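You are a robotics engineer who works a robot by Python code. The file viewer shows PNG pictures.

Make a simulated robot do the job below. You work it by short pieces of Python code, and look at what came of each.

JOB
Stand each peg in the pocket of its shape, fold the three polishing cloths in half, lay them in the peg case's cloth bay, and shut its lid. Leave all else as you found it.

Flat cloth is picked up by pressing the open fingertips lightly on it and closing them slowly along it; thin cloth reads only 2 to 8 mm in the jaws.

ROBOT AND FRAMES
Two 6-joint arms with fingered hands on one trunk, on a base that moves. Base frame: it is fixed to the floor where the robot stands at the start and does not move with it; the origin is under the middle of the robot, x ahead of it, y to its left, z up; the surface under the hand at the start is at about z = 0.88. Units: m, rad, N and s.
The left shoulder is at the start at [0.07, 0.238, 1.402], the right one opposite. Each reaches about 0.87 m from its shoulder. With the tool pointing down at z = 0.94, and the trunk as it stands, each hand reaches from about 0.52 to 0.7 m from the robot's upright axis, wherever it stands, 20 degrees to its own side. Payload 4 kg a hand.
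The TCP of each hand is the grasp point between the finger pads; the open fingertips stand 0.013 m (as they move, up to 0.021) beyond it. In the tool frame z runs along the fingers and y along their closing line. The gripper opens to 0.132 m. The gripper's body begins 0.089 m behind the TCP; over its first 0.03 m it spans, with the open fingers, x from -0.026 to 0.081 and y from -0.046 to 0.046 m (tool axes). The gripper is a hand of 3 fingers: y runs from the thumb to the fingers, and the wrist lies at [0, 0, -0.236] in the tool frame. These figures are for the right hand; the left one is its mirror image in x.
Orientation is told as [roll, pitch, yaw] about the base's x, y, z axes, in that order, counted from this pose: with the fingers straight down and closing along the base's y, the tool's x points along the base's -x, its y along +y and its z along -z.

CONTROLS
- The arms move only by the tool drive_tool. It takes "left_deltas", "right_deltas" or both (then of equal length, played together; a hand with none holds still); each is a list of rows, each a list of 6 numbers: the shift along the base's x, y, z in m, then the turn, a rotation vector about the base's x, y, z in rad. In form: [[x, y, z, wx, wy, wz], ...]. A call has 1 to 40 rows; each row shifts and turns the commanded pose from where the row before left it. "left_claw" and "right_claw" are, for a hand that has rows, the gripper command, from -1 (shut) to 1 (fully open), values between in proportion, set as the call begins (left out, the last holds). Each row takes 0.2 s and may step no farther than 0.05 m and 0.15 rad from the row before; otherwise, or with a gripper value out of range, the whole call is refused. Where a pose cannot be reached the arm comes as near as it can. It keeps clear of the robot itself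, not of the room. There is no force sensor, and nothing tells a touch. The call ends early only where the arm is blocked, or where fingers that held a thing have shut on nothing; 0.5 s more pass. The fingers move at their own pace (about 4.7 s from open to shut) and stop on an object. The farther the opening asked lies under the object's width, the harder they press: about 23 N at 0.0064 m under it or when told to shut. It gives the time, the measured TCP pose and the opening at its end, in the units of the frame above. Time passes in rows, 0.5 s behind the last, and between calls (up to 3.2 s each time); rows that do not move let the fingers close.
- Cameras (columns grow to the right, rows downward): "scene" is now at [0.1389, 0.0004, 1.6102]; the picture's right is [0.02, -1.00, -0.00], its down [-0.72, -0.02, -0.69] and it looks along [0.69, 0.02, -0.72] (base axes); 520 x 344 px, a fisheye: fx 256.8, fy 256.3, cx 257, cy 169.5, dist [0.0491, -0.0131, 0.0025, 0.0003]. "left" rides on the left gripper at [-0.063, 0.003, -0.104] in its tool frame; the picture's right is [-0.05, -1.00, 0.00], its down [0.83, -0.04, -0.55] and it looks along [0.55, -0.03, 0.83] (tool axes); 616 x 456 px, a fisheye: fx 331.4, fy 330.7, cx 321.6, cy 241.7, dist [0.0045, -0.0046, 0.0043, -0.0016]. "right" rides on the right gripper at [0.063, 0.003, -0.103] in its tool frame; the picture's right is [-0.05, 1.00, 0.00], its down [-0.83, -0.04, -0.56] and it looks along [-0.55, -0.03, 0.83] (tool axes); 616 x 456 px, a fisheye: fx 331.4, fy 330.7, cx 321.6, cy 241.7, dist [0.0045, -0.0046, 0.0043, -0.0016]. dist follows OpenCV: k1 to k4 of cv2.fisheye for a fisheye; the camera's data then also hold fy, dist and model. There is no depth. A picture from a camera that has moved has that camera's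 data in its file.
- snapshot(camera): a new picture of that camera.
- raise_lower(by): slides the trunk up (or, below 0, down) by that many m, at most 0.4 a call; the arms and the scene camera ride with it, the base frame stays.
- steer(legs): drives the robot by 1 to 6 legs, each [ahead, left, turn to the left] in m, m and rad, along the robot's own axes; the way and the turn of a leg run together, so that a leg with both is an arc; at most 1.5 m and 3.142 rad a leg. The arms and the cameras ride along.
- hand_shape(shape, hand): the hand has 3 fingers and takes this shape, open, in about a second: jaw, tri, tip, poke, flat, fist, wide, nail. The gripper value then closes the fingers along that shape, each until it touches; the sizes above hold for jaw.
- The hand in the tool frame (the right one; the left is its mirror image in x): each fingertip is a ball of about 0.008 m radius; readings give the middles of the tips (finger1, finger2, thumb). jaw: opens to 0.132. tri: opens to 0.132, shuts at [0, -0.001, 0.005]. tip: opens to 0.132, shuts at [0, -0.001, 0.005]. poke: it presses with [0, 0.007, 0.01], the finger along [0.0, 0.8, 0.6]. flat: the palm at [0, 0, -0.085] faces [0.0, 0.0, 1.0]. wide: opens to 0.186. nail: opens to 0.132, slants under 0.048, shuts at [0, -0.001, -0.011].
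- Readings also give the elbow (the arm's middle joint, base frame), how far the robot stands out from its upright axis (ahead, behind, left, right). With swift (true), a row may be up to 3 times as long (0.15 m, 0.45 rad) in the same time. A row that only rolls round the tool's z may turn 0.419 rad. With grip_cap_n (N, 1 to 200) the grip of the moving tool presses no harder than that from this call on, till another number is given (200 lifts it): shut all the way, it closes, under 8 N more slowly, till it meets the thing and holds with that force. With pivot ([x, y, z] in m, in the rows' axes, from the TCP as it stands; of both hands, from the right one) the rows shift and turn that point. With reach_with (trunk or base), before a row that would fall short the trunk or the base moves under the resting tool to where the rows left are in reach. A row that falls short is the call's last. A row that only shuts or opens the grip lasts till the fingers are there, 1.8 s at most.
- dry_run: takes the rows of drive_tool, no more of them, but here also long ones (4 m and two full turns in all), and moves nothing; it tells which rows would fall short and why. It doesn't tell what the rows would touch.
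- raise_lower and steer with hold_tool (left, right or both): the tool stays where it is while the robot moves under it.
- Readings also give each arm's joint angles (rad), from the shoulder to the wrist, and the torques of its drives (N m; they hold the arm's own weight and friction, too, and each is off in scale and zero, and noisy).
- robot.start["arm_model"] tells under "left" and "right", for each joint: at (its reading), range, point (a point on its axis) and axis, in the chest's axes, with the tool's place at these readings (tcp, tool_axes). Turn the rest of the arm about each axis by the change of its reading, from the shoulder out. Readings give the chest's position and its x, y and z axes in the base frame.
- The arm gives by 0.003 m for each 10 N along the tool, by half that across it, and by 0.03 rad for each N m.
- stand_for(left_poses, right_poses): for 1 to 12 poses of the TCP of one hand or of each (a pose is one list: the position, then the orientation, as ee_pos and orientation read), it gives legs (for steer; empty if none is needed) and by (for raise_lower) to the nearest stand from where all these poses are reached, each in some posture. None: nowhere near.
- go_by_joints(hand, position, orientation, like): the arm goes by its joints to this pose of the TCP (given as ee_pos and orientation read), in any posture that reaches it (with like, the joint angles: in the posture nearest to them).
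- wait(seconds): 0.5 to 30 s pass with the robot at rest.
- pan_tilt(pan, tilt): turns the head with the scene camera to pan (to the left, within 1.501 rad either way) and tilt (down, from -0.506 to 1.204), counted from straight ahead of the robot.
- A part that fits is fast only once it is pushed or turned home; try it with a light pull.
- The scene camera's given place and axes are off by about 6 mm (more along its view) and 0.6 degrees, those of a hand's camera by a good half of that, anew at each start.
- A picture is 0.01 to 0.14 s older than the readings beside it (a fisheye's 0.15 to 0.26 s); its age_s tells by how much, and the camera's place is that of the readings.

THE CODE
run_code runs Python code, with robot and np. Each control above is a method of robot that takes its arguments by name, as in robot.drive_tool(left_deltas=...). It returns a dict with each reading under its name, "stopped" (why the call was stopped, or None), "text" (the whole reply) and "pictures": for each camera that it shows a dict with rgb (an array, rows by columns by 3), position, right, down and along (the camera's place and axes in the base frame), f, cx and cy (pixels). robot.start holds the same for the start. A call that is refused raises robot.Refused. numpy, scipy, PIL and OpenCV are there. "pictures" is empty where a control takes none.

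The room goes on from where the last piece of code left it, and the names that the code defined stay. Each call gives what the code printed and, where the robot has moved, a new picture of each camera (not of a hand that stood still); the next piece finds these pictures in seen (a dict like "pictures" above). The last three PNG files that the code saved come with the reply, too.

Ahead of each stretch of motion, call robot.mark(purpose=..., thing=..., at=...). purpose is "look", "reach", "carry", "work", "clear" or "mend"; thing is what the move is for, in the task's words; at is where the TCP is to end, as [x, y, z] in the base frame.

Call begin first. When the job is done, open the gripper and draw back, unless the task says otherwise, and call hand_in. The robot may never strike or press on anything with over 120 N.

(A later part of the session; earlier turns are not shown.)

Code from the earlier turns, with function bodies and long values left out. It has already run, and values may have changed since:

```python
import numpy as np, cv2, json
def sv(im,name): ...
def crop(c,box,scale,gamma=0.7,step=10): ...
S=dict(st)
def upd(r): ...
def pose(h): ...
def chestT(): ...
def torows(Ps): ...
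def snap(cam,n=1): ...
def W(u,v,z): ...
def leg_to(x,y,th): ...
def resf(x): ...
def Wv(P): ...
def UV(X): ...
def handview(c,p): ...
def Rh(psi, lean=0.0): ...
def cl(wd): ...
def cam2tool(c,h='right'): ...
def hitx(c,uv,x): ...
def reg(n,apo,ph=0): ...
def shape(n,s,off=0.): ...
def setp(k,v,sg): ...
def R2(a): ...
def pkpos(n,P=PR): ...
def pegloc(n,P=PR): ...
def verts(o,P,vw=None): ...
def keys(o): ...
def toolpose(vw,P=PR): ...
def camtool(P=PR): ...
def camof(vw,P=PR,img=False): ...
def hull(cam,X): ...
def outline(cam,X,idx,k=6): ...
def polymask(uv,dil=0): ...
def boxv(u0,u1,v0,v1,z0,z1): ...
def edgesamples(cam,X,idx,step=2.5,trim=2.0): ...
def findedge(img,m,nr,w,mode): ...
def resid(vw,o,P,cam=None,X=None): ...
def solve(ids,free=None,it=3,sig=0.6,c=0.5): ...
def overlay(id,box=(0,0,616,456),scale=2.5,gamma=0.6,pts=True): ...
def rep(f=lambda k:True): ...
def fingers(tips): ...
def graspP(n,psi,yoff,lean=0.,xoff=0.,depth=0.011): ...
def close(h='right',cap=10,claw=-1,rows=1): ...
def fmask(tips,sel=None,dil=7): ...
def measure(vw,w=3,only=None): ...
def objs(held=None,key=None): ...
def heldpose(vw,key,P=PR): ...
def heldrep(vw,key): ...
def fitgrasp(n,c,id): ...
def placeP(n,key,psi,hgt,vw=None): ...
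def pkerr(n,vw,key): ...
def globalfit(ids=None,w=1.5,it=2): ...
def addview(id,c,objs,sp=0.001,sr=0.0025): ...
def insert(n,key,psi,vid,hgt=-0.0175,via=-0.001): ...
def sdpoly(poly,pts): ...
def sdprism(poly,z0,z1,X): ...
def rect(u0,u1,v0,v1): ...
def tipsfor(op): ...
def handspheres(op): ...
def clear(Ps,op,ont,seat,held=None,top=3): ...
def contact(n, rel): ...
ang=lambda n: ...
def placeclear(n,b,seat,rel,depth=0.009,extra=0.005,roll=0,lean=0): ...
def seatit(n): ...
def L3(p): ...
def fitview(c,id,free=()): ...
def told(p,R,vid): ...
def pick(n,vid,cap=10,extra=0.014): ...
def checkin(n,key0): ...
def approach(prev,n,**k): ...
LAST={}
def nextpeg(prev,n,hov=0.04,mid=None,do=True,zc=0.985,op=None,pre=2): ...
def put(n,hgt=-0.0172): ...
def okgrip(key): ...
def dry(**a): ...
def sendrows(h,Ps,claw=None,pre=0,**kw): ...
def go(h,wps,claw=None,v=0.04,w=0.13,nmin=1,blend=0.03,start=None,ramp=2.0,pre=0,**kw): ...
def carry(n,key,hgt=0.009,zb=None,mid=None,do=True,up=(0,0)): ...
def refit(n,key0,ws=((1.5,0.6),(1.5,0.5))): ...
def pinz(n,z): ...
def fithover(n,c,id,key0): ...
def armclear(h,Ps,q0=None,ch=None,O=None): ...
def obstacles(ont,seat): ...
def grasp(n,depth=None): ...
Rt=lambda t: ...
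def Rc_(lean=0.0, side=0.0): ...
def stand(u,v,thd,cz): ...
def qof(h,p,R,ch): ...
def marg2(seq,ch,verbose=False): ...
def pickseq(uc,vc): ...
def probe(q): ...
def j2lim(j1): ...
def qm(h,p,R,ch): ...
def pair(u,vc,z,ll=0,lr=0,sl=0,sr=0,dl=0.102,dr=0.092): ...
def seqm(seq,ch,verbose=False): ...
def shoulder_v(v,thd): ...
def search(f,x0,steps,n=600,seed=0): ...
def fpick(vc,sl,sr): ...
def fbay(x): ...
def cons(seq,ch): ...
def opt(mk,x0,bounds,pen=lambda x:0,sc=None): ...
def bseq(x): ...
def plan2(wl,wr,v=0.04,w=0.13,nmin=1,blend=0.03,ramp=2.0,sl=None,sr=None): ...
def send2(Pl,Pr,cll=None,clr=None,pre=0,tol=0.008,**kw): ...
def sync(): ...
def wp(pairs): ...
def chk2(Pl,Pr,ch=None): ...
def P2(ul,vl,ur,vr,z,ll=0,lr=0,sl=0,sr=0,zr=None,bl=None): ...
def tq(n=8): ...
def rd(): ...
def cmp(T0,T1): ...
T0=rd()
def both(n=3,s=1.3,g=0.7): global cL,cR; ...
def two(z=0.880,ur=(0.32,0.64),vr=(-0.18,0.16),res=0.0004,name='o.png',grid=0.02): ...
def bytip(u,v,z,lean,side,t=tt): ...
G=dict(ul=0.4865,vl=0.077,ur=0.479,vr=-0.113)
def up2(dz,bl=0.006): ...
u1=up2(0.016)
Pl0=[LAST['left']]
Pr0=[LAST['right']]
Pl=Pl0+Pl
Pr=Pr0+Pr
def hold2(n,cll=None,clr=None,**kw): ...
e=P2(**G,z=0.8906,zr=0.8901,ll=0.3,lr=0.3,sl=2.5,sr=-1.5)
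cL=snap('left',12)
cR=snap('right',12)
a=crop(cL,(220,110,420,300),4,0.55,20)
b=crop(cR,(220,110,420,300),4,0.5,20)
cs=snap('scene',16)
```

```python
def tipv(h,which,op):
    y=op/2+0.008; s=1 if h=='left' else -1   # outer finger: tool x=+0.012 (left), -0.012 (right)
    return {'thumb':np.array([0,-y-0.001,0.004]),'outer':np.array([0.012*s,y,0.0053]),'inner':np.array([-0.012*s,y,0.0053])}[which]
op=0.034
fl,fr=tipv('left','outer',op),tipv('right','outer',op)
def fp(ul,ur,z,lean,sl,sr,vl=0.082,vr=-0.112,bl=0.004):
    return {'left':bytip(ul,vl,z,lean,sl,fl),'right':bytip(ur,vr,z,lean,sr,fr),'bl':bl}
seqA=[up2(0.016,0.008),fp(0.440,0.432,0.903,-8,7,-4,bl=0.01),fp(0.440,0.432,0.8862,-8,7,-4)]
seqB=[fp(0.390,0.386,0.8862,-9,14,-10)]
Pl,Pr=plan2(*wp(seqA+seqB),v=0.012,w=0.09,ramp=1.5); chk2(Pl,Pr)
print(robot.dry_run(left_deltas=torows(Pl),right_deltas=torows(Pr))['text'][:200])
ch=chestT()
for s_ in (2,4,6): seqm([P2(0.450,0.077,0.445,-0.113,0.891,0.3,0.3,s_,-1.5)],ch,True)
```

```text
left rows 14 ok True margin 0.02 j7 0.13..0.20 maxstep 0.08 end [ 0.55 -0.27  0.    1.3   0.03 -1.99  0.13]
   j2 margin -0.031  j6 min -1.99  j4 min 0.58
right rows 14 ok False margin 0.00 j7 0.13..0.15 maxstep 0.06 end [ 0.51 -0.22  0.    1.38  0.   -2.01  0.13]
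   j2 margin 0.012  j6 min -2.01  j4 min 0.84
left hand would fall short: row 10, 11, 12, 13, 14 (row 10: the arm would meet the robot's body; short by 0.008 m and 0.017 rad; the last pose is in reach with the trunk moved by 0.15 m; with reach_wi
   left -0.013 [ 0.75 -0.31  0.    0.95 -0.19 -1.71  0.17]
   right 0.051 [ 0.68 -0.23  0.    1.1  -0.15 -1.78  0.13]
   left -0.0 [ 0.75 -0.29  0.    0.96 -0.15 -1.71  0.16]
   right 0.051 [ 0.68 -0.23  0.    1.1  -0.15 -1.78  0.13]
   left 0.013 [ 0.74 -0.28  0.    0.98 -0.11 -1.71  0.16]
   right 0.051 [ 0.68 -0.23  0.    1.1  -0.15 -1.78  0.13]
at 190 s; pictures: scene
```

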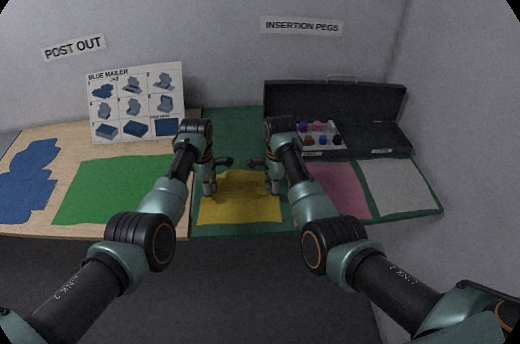

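```python
robot.mark(purpose='mend',thing='yellow polishing cloth: let go and smooth it out',at=[float(x) for x in W(0.42,-0.10,0.895)])
e=P2(0.478,0.085,0.470,-0.098,0.912,-3,-3,4,-2)
Pl,Pr=plan2(*wp([up2(0.014,0.006),e]),v=0.009,w=0.09,ramp=1.0); chk2(Pl,Pr)
send2(Pl,Pr,cl(0.034),cl(0.034))
both(); two(z=0.878,vr=(-0.18,0.14),res=0.00035)
```

```text
left rows 5 ok True margin 0.13 j7 0.18..0.20 maxstep 0.04 end [ 0.97 -0.25  0.    0.64 -0.06 -1.67  0.18]
   j2 margin 0.067  j6 min -1.67  j4 min 0.58
right rows 5 ok True margin 0.18 j7 0.15..0.18 maxstep 0.02 end [ 0.87 -0.22  0.    0.83 -0.1  -1.76  0.18]
   j2 margin 0.101  j6 min -1.76  j4 min 0.83
rows 5 stopped None t 191.1
  left uvz [0.4779 0.0862 0.9108] err mm [-0.1  1.2 -1.2] rot [ 0.27  0.03 -0.18] open 0.0356 q [ 0.94 -0.25  0.    0.7  -0.08 -1.69  0.18]
  right uvz [ 0.4702 -0.0985  0.9113] err mm [ 0.2 -0.5 -0.7] rot [ 0.01 -0.02 -0.01] open 0.0337 q [ 0.85 -0.23  0.    0.87 -0.11 -1.78  0.17]
at 191 s; pictures: scene, right, left, h.png, o.png
```

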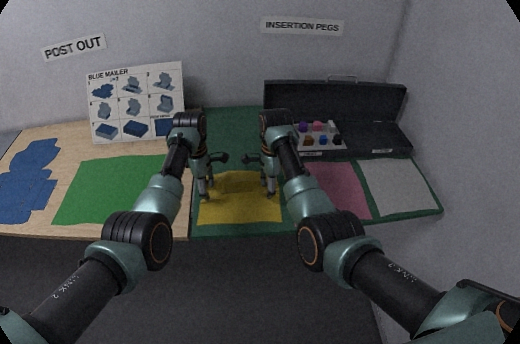

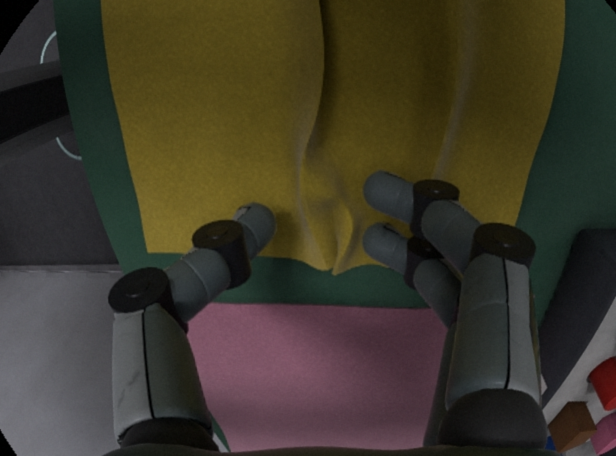

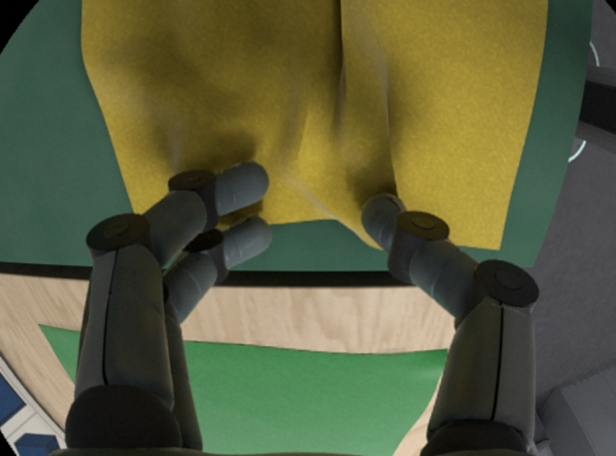

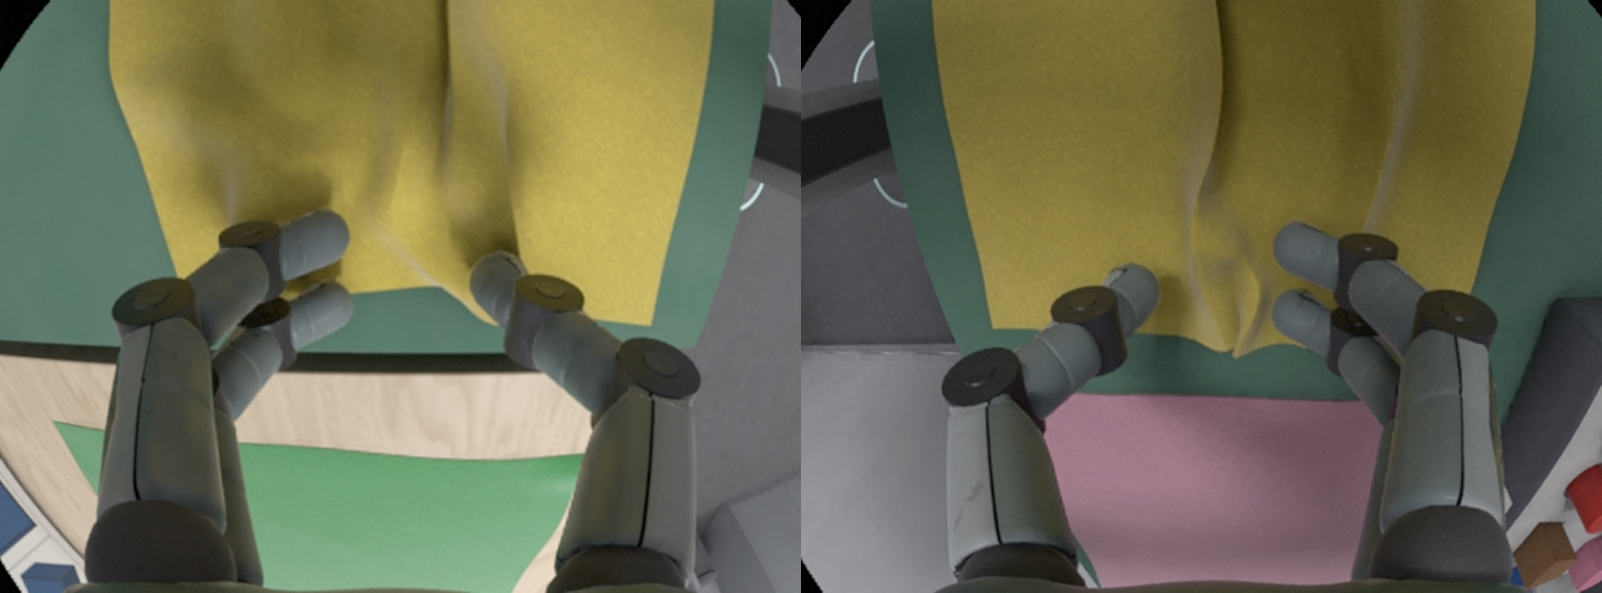

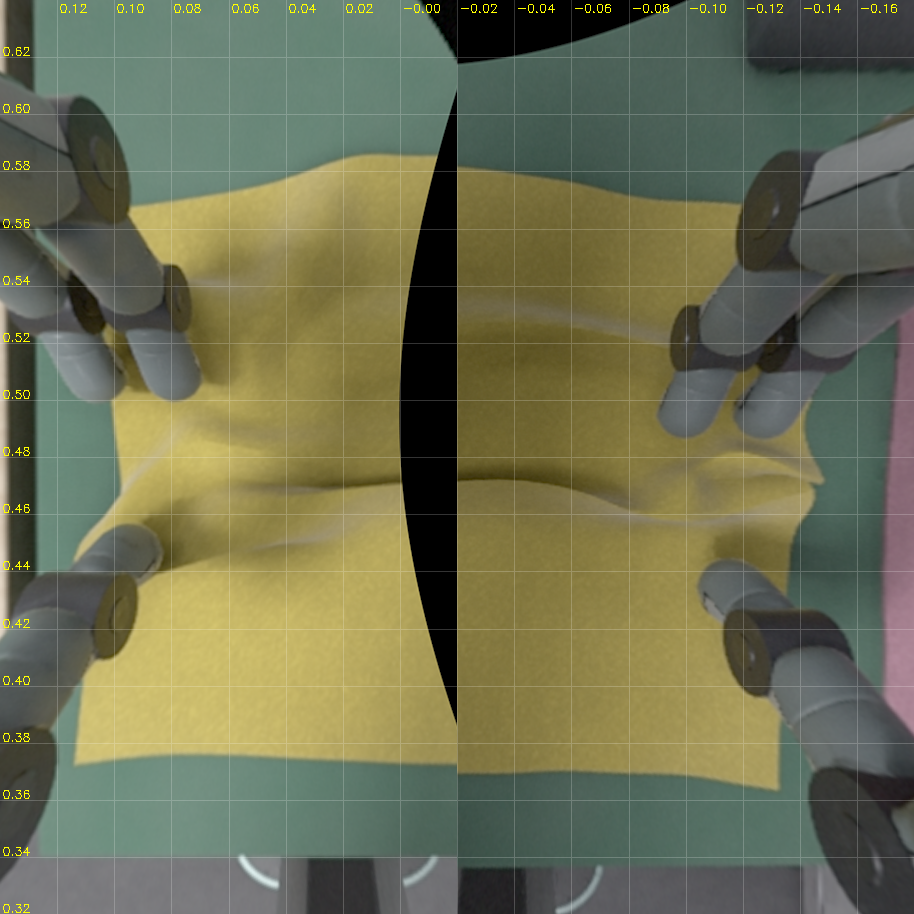

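```python
cL=snap('left',12); sv(crop(cL,(280,100,500,300),5,0.6,20),'z.png')
cs=snap('scene',24); sv(crop(cs,(180,140,300,235),9,0.7,20),'s.png')
```

```text
at 191 s; pictures: z.png, s.png
```

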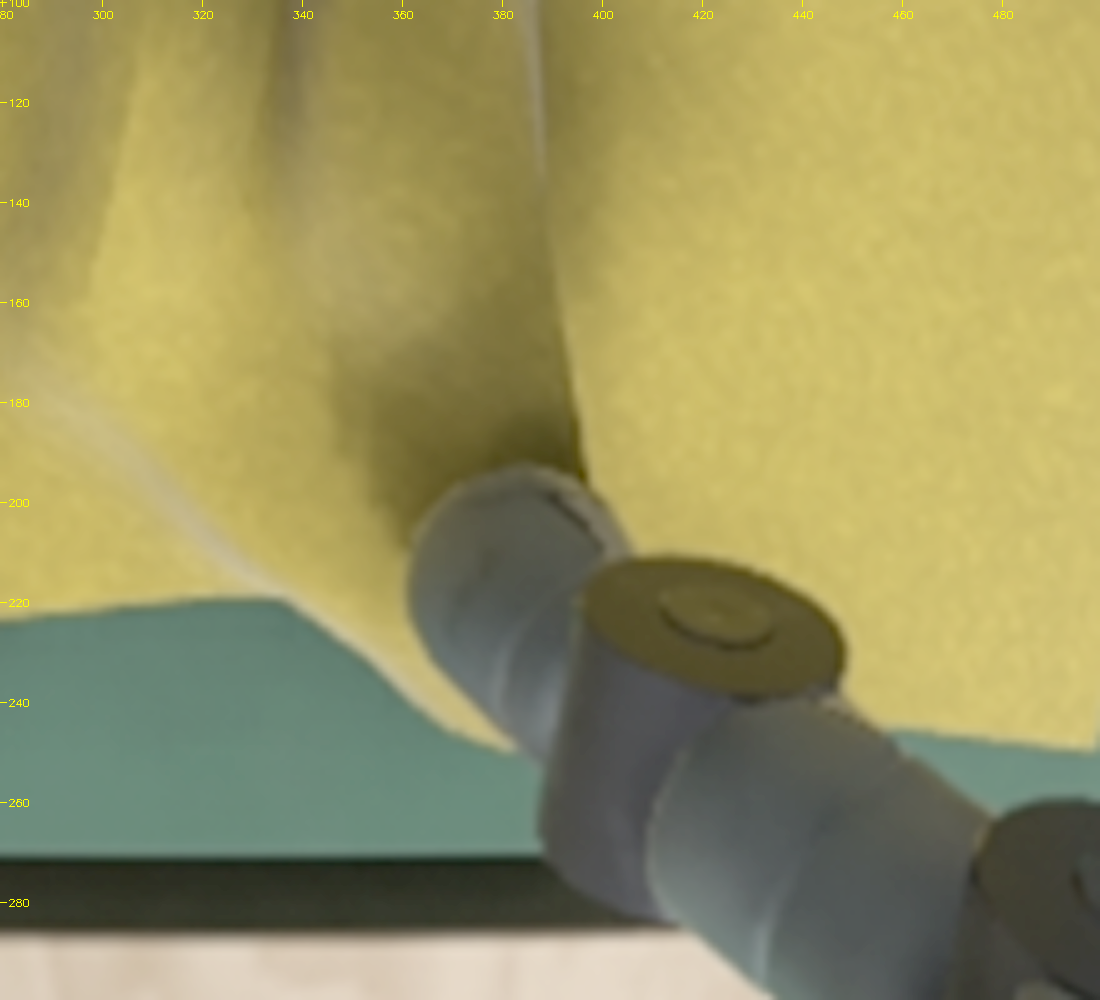

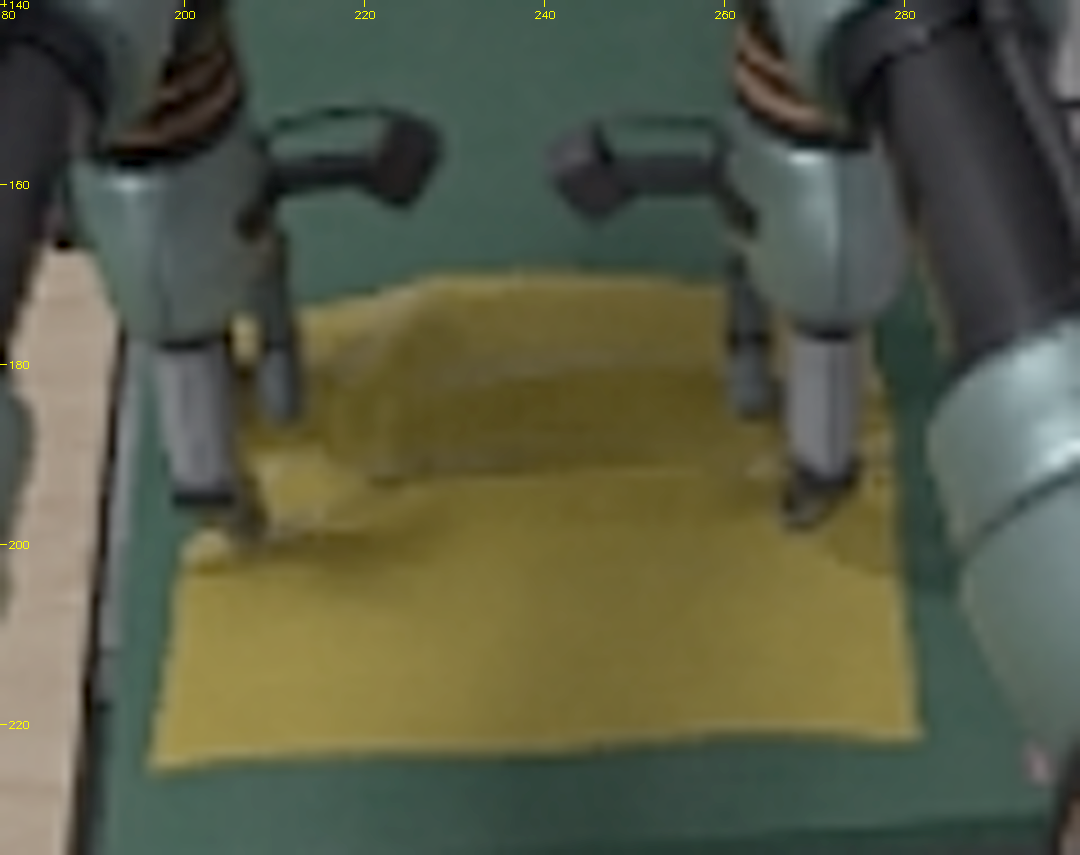

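```python
robot.mark(purpose='mend',thing='yellow polishing cloth: pull it off the thumb and smooth it out',at=[float(x) for x in W(0.477,-0.105,0.896)])
def fz(h,u,v,op,lean,side,ztip=0.8863):
    R=Rc_(lean,side); t=R@tipv(h,'outer',op); return (W(u,v,ztip-t[2]),R)
e={'left':fz('left',0.480,0.073,0.035,-3,2),'right':fz('right',0.471,-0.105,0.034,-3,-1)}
Pl,Pr=plan2(*wp([e]),v=0.009,w=0.09,ramp=1.2); chk2(Pl,Pr)
send2(Pl,Pr)
n=8
Pl=[LAST['left']]+[fz('left',0.480+0.0006*(i+1),0.073,0.035+0.0056*(i+1),-3,2) for i in range(n)]
Pr=[LAST['right']]+[fz('right',0.471+0.0006*(i+1),-0.105,0.034+0.0056*(i+1),-3,-1) for i in range(n)]
chk2(Pl,Pr)
send2(Pl,Pr,1.0,cl(0.11))
cmp(T0,rd()); both(); two(z=0.878,vr=(-0.18,0.14),res=0.00035)
```

```text
left rows 4 ok True margin 0.13 j7 0.18..0.22 maxstep 0.07 end [ 1.03 -0.27  0.    0.46 -0.09 -1.55  0.22]
   j2 margin 0.081  j6 min -1.67  j4 min 0.46
right rows 4 ok True margin 0.18 j7 0.17..0.17 maxstep 0.02 end [ 0.87 -0.21  0.    0.78 -0.11 -1.71  0.17]
   j2 margin 0.100  j6 min -1.76  j4 min 0.78
rows 4 stopped None t 192.5
  left uvz [0.4819 0.0754 0.8956] err mm [1.9 2.4 2.3] rot [ 0.3  -0.37  0.  ] open 0.0356 q [ 1.01 -0.27  0.    0.51 -0.1  -1.58  0.22]
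  right uvz [ 0.4713 -0.1038  0.8951] err mm [0.3 1.2 2. ] rot [ 0.26 -0.26 -0.02] open 0.034 q [ 0.85 -0.22  0.    0.82 -0.11 -1.72  0.17]
left rows 8 ok False margin 0.13 j7 0.23..0.24 maxstep 0.08 end [ 1.18 -0.27  0.    0.19 -0.06 -1.42  0.24]
   j2 margin 0.084  j6 min -1.53  j4 min 0.19
right rows 8 ok True margin 0.19 j7 0.17..0.18 maxstep 0.01 end [ 0.9  -0.21  0.    0.72 -0.1  -1.68  0.18]
   j2 margin 0.115  j6 min -1.70  j4 min 0.72
rows 8 stopped None t 196.2
  left uvz [0.4888 0.0731 0.8963] err mm [4.  0.1 1.8] rot [ 0.42 -1.22  0.03] open 0.1317 q [ 1.06 -0.27  0.    0.43 -0.1  -1.52  0.22]
  right uvz [ 0.4761 -0.1057  0.896 ] err mm [ 0.3 -0.7  1.7] rot [ 0.23 -0.68 -0.2 ] open 0.1086 q [ 0.87 -0.21  0.    0.78 -0.11 -1.7   0.18]
left dtq [-1.69 -0.25 -0.2  -2.33  0.4  -0.16 -0.06] 
 tips [[-12.0, 71.5, 6.3], [12.1, 71.7, 6.2], [-0.6, -74.7, 3.7]] z 0.8963
right dtq [-2.47 -0.58 -0.02 -1.65  0.08 -0.44 -0.05] 
 tips [[11.9, 60.4, 6.0], [-12.1, 62.1, 5.4], [0.2, -63.8, 3.9]] z 0.896
at 196 s; pictures: scene, right, left, h.png, o.png
```

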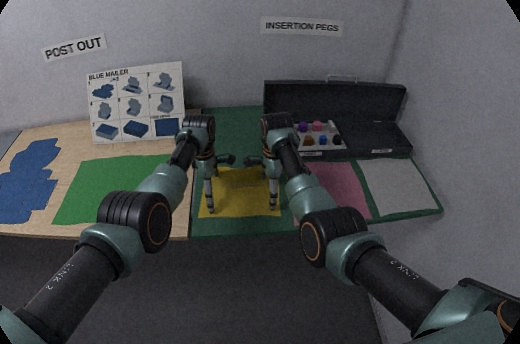

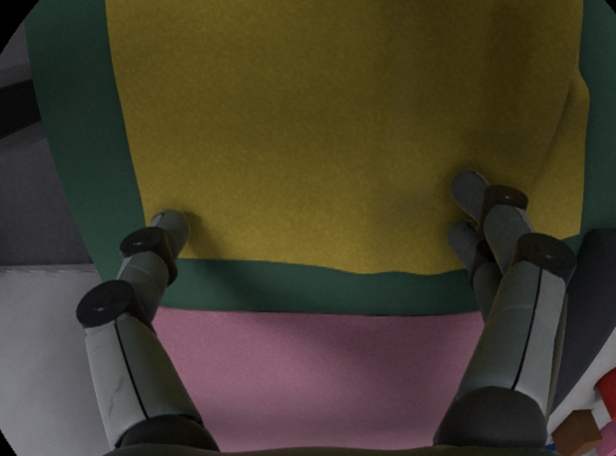

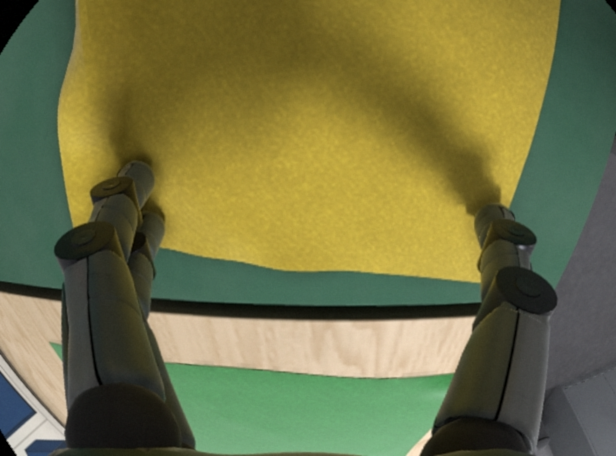

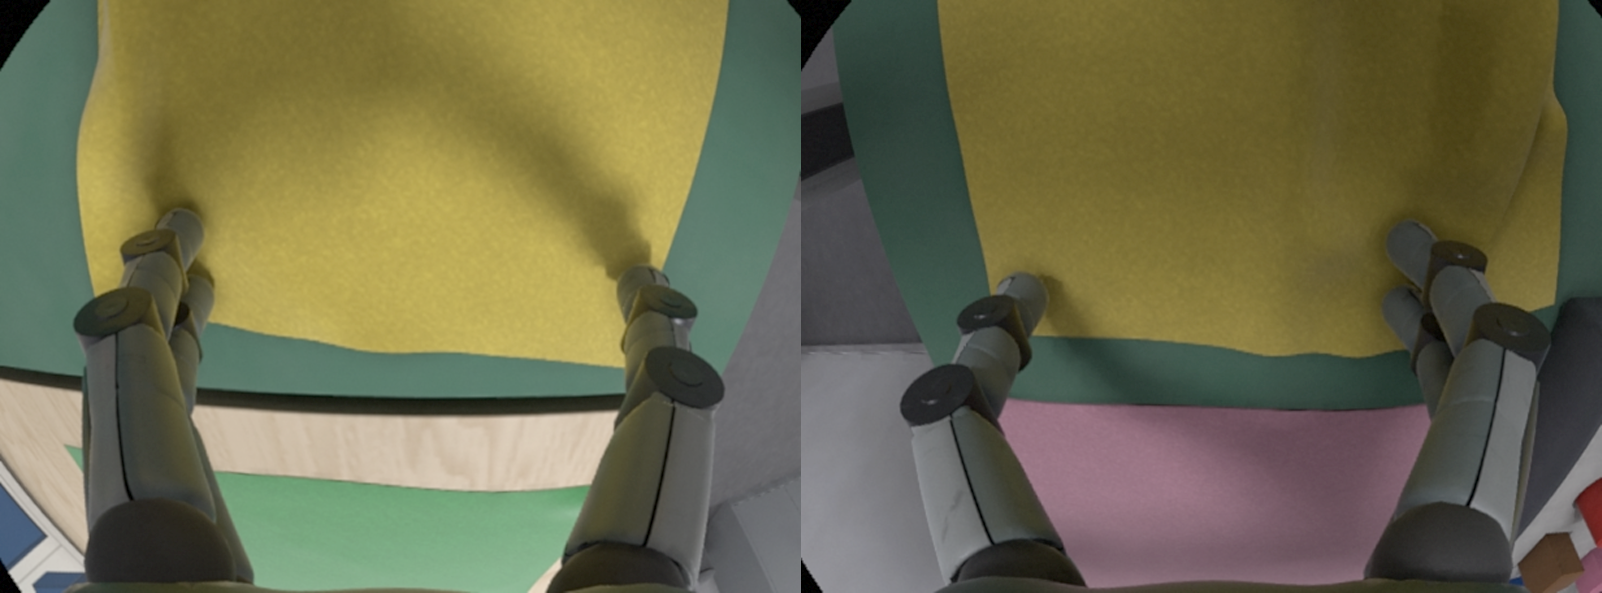

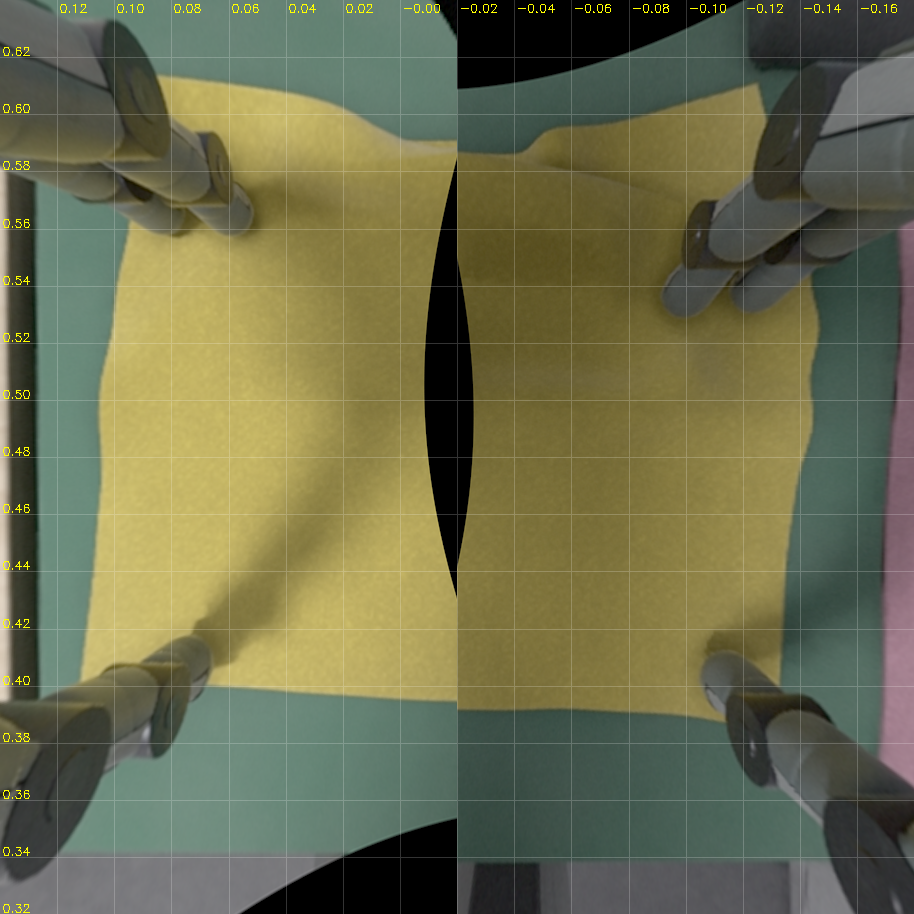

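```python
G=dict(ul=0.526,vl=0.072,ur=0.517,vr=-0.114)
robot.mark(purpose='reach',thing='yellow polishing cloth',at=[float(x) for x in W(G['ur'],G['vr'],0.894)])
e=P2(G['ul']-0.045,G['vl']+0.018,G['ur']-0.045,G['vr']+0.018,0.915,0.3,0.3,2,-1)
Pl,Pr=plan2(*wp([up2(0.013,0.005),e]),v=0.012,w=0.09,ramp=1.0,nmin=4); chk2(Pl,Pr)
send2(Pl,Pr,cl(0.034),cl(0.034))
x0,y0,h0=S['robot x, y, heading']; d=W(0.045,-0.018,0)
r=upd(robot.steer(legs=[leg_to(x0+d[0],y0+d[1],h0)])); print(r['stopped'],S['robot x, y, heading'],S['t']); sync()
for h in('left','right'): print(h,np.round(UV(pose(h)[0]),4),S[h+'_opening'])
both(); two(z=0.878,vr=(-0.18,0.14),res=0.00035)
```

```text
left rows 4 ok False margin 0.00 j7 -3.00..0.24 maxstep 3.24 end [ 2.97 -0.4   0.    0.03  2.86 -2.01 -3.  ]
   j2 margin -0.011  j6 min -2.01  j4 min 0.03
right rows 4 ok True margin 0.16 j7 0.17..0.18 maxstep 0.09 end [ 0.83 -0.24  0.    0.91 -0.15 -1.75  0.17]
   j2 margin 0.073  j6 min -1.75  j4 min 0.71
rows 4 stopped None t 197.6
  left uvz [0.4811 0.0912 0.9133] err mm [ 0.1  1.2 -1.7] rot [ 0.3  -0.04 -0.12] open 0.067 q [ 0.88 -0.27  0.    0.82 -0.14 -1.7   0.17]
  right uvz [ 0.4724 -0.0973  0.913 ] err mm [ 0.4 -1.3 -2. ] rot [-0.04 -0.23  0.27] open 0.0462 q [ 0.8  -0.25  0.    0.96 -0.16 -1.76  0.16]
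None [-0.1095, -0.046, 0.221] 199.2
left [0.5265 0.0744 0.9137] 0.0333
right [ 0.5179 -0.1136  0.9134] 0.0333
at 199 s; pictures: scene, right, left, h.png, o.png
```

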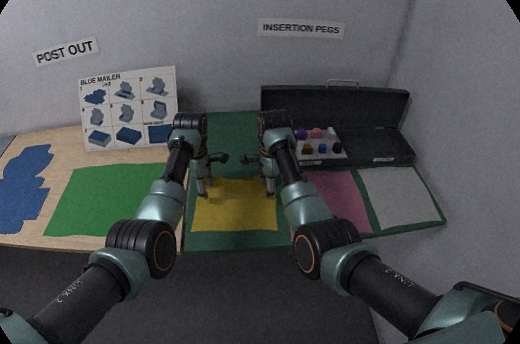

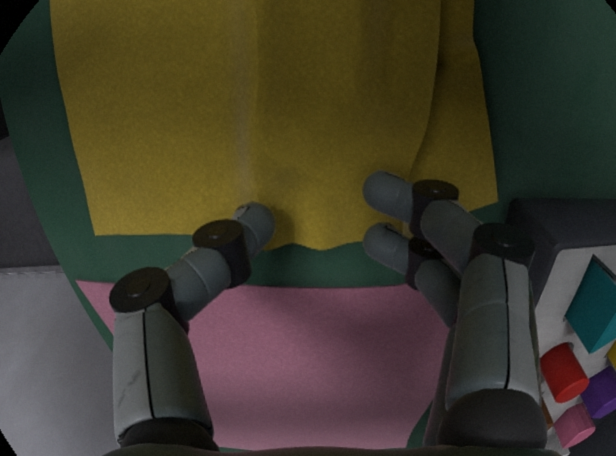

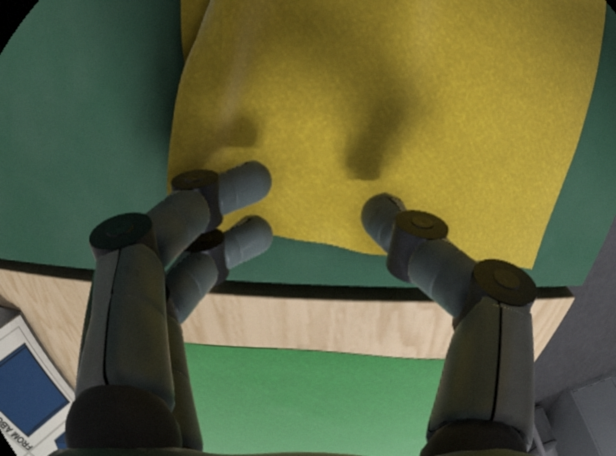

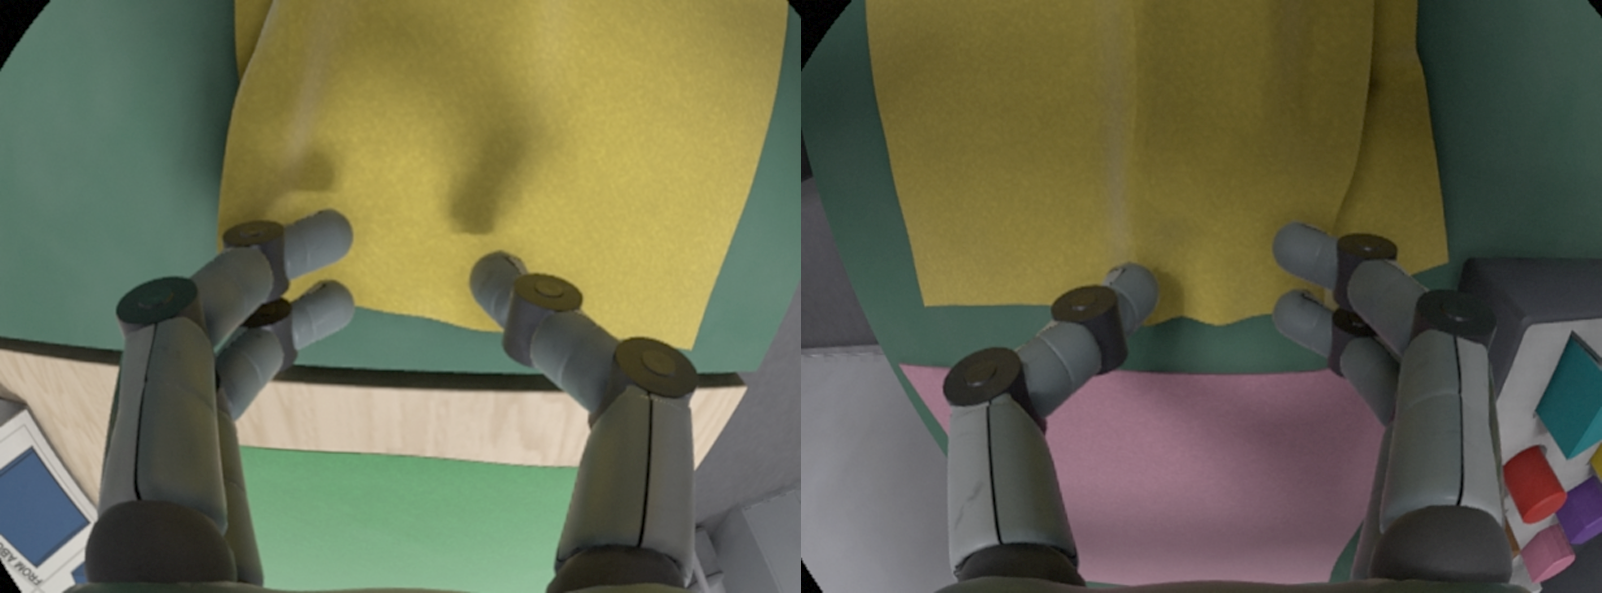

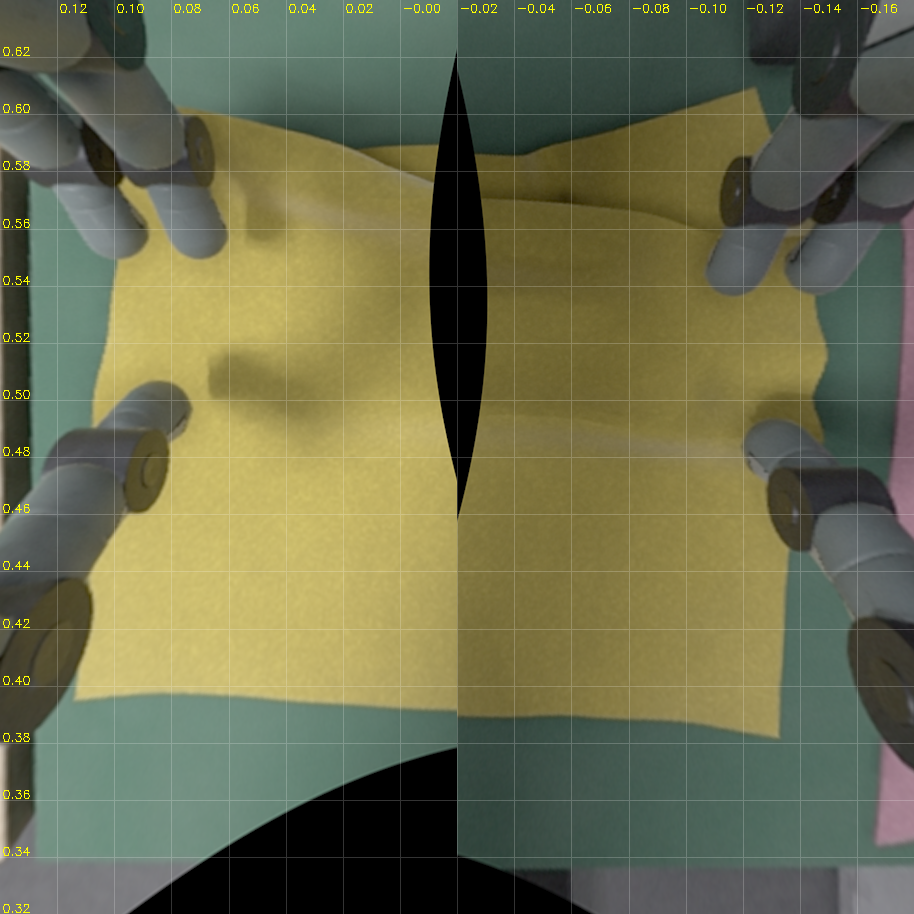

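```python
G=dict(ul=0.5205,vl=0.072,ur=0.508,vr=-0.114)
kw=dict(ll=0.4,lr=0.4,sl=1.2,sr=-0.7)
Pl,Pr=plan2(*wp([P2(**G,z=0.903,bl=0.004,**kw),P2(**G,z=0.8914,zr=0.8908,**kw)]),v=0.009,w=0.09,ramp=1.2); chk2(Pl,Pr)
send2(Pl,Pr); cmp(T0,rd())
robot.mark(purpose='work',thing='yellow polishing cloth: pinch the midline to fold it',at=[float(x) for x in W(G['ur'],G['vr'],0.894)])
hold2(2,cl(0.022),cl(0.022),grip_cap_n=7)
cmp(T0,rd()); both(); two(z=0.878,vr=(-0.18,0.14),res=0.00035)
```

```text
left rows 4 ok True margin 0.13 j7 0.17..0.18 maxstep 0.02 end [ 0.87 -0.27  0.    0.76 -0.16 -1.63  0.18]
   j2 margin 0.050  j6 min -1.68  j4 min 0.76
right rows 4 ok True margin 0.15 j7 0.16..0.17 maxstep 0.03 end [ 0.76 -0.25  0.    0.96 -0.17 -1.72  0.17]
   j2 margin 0.050  j6 min -1.75  j4 min 0.94
rows 4 stopped None t 200.5
  left uvz [0.52   0.0724 0.8948] err mm [-0.5  0.4  3.4] rot [ 0.13 -0.09 -0.01] open 0.0333 q [ 0.86 -0.27  0.    0.79 -0.16 -1.65  0.18]
  right uvz [ 0.5072 -0.1139  0.8939] err mm [-0.8  0.1  3.1] rot [ 0.24 -0.07 -0.13] open 0.0337 q [ 0.75 -0.25  0.    0.98 -0.17 -1.74  0.17]
left dtq [-1.45 -0.55  0.25 -1.28  0.21  0.11 -0.04] 
 tips [[-12.1, 24.8, 5.0], [12.4, 23.8, 5.2], [-0.2, -25.7, 4.4]] z 0.8948
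right dtq [-2.36 -0.46  0.12 -1.39  0.21  0.09  0.01] 
 tips [[11.8, 24.4, 5.9], [-11.9, 25.0, 4.9], [0.0, -25.9, 4.6]] z 0.8939
rows 2 stopped None t 201.8
  left uvz [0.5217 0.0724 0.8943] err mm [1.2 0.4 2.9] rot [ 0.17 -0.26 -0.01] open 0.0208 q [ 0.86 -0.27  0.    0.79 -0.16 -1.65  0.17]
  right uvz [ 0.5091 -0.114   0.8936] err mm [1.1 0.  2.8] rot [ 0.29 -0.35 -0.13] open 0.0208 q [ 0.75 -0.25  0.    0.99 -0.17 -1.73  0.16]
left dtq [-2.07 -0.39  0.02 -1.54  0.06 -0.36 -0.02] 
 tips [[-12.8, 15.2, 4.8], [11.5, 16.9, 4.3], [0.0, -14.9, 2.4]] z 0.8943
right dtq [-3.61 -0.91 -0.05 -1.42  0.12 -0.93  0.02] 
 tips [[11.8, 13.9, 3.2], [-12.1, 19.2, 4.6], [-0.1, -12.9, 2.0]] z 0.8936
at 202 s; pictures: scene, right, left, h.png, o.png
```

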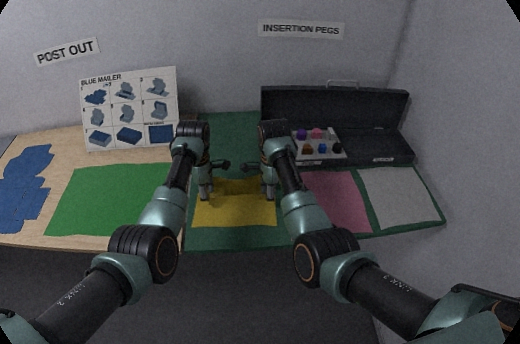

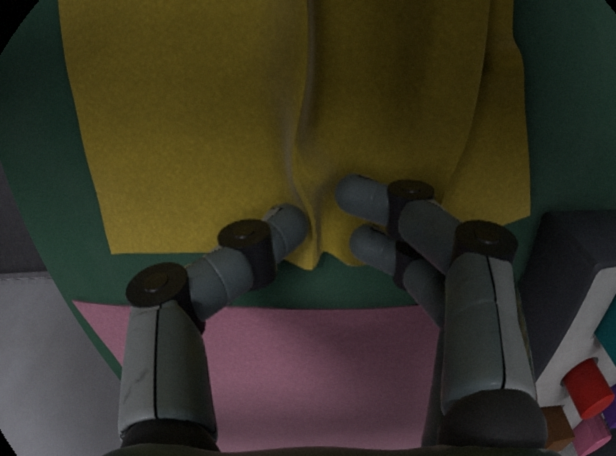

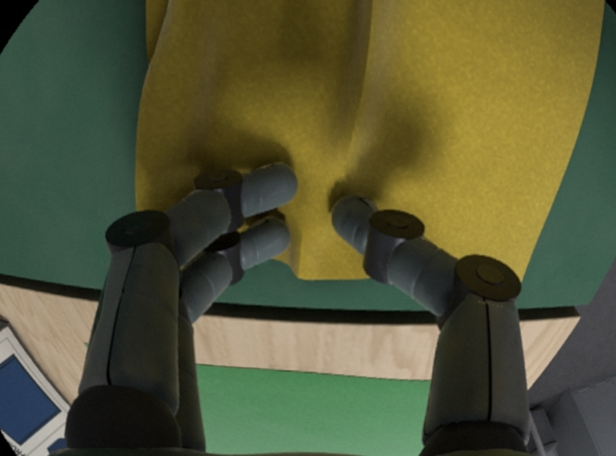

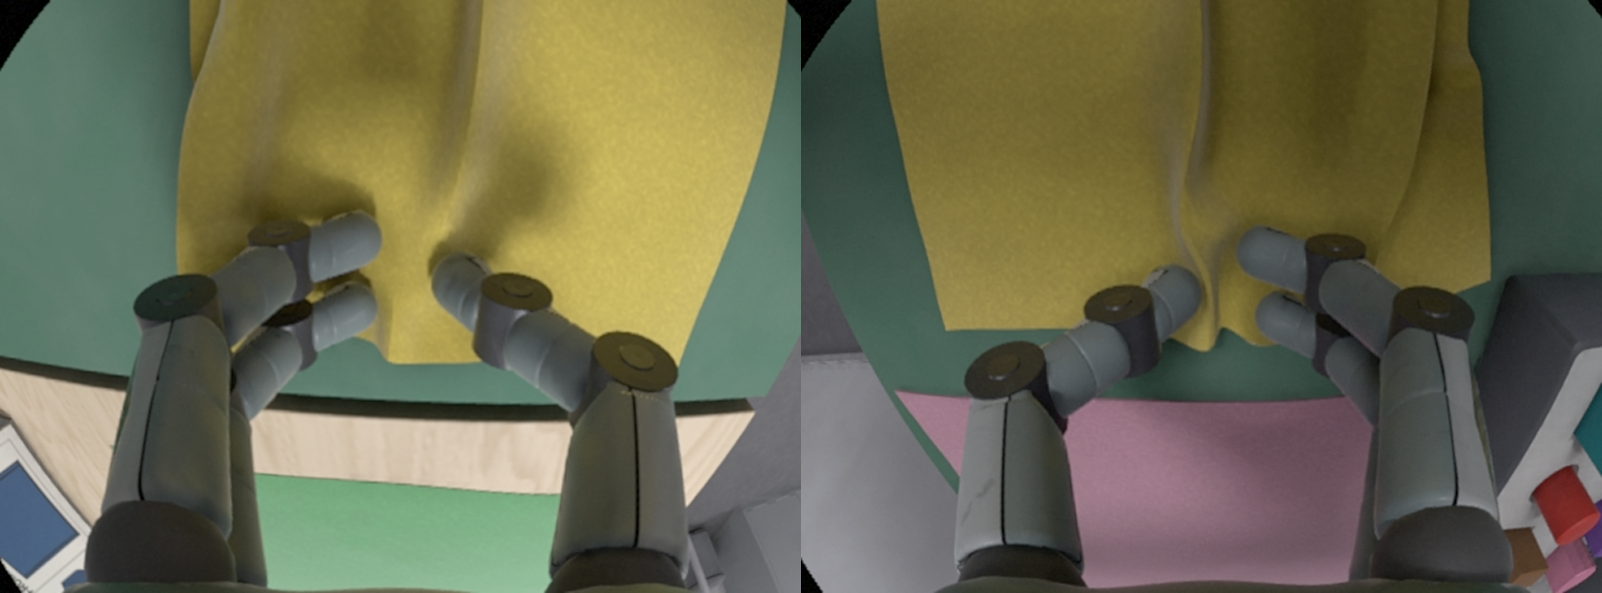

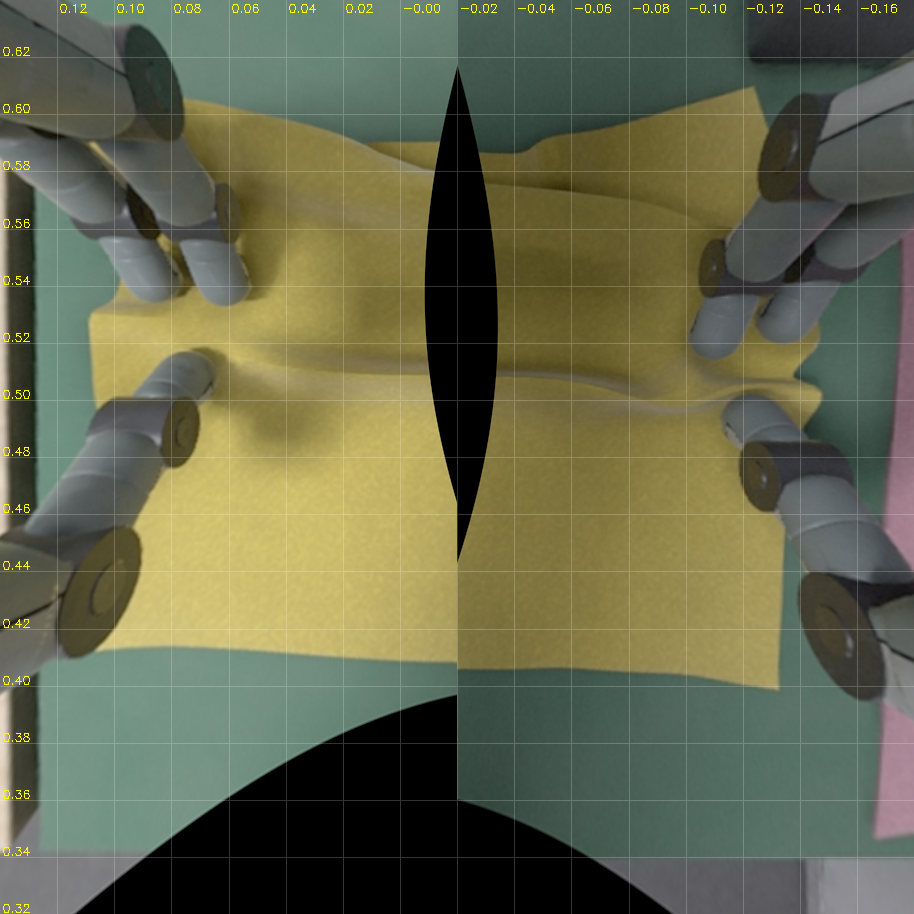

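```python
e=P2(**G,z=0.8922,zr=0.8916,**kw)
send2([LAST['left']]+[e['left']]*2,[LAST['right']]+[e['right']]*2,-1,-1,grip_cap_n=6)
def gaps():
    for h in('left','right'):
        t=np.array(S[h+'_fingertips']); print(h,'gaps mm',np.round((np.linalg.norm(t[:2]-t[2],axis=1)-0.016)*1000,1),'open',S[h+'_opening'])
cmp(T0,rd()); gaps(); both(); two(z=0.878,vr=(-0.18,0.14),res=0.00035)
```

```text
rows 2 stopped None t 203.0
  left uvz [0.5212 0.0724 0.8942] err mm [0.7 0.4 2. ] rot [ 0.14 -0.15 -0.01] open 0.0172 q [ 0.86 -0.27  0.    0.79 -0.16 -1.65  0.17]
  right uvz [ 0.508  -0.1137  0.8931] err mm [-0.   0.3  1.5] rot [ 0.25 -0.13 -0.13] open 0.0155 q [ 0.75 -0.25  0.    0.99 -0.17 -1.74  0.16]
left dtq [-1.67 -0.7   0.14 -1.17  0.06 -0.21  0.02] 
 tips [[-11.3, 11.9, 4.0], [11.9, 16.1, 5.2], [0.4, -12.6, 2.4]] z 0.8942
right dtq [-2.34 -0.77 -0.03 -1.11  0.09 -0.71  0.  ] 
 tips [[11.5, 12.0, 3.9], [-12.2, 14.5, 3.7], [0.3, -9.2, 1.8]] z 0.8931
left gaps mm [11.2 15. ] open 0.0172
right gaps mm [ 8.1 10.9] open 0.0155
at 203 s; pictures: scene, right, h.png, o.png
```

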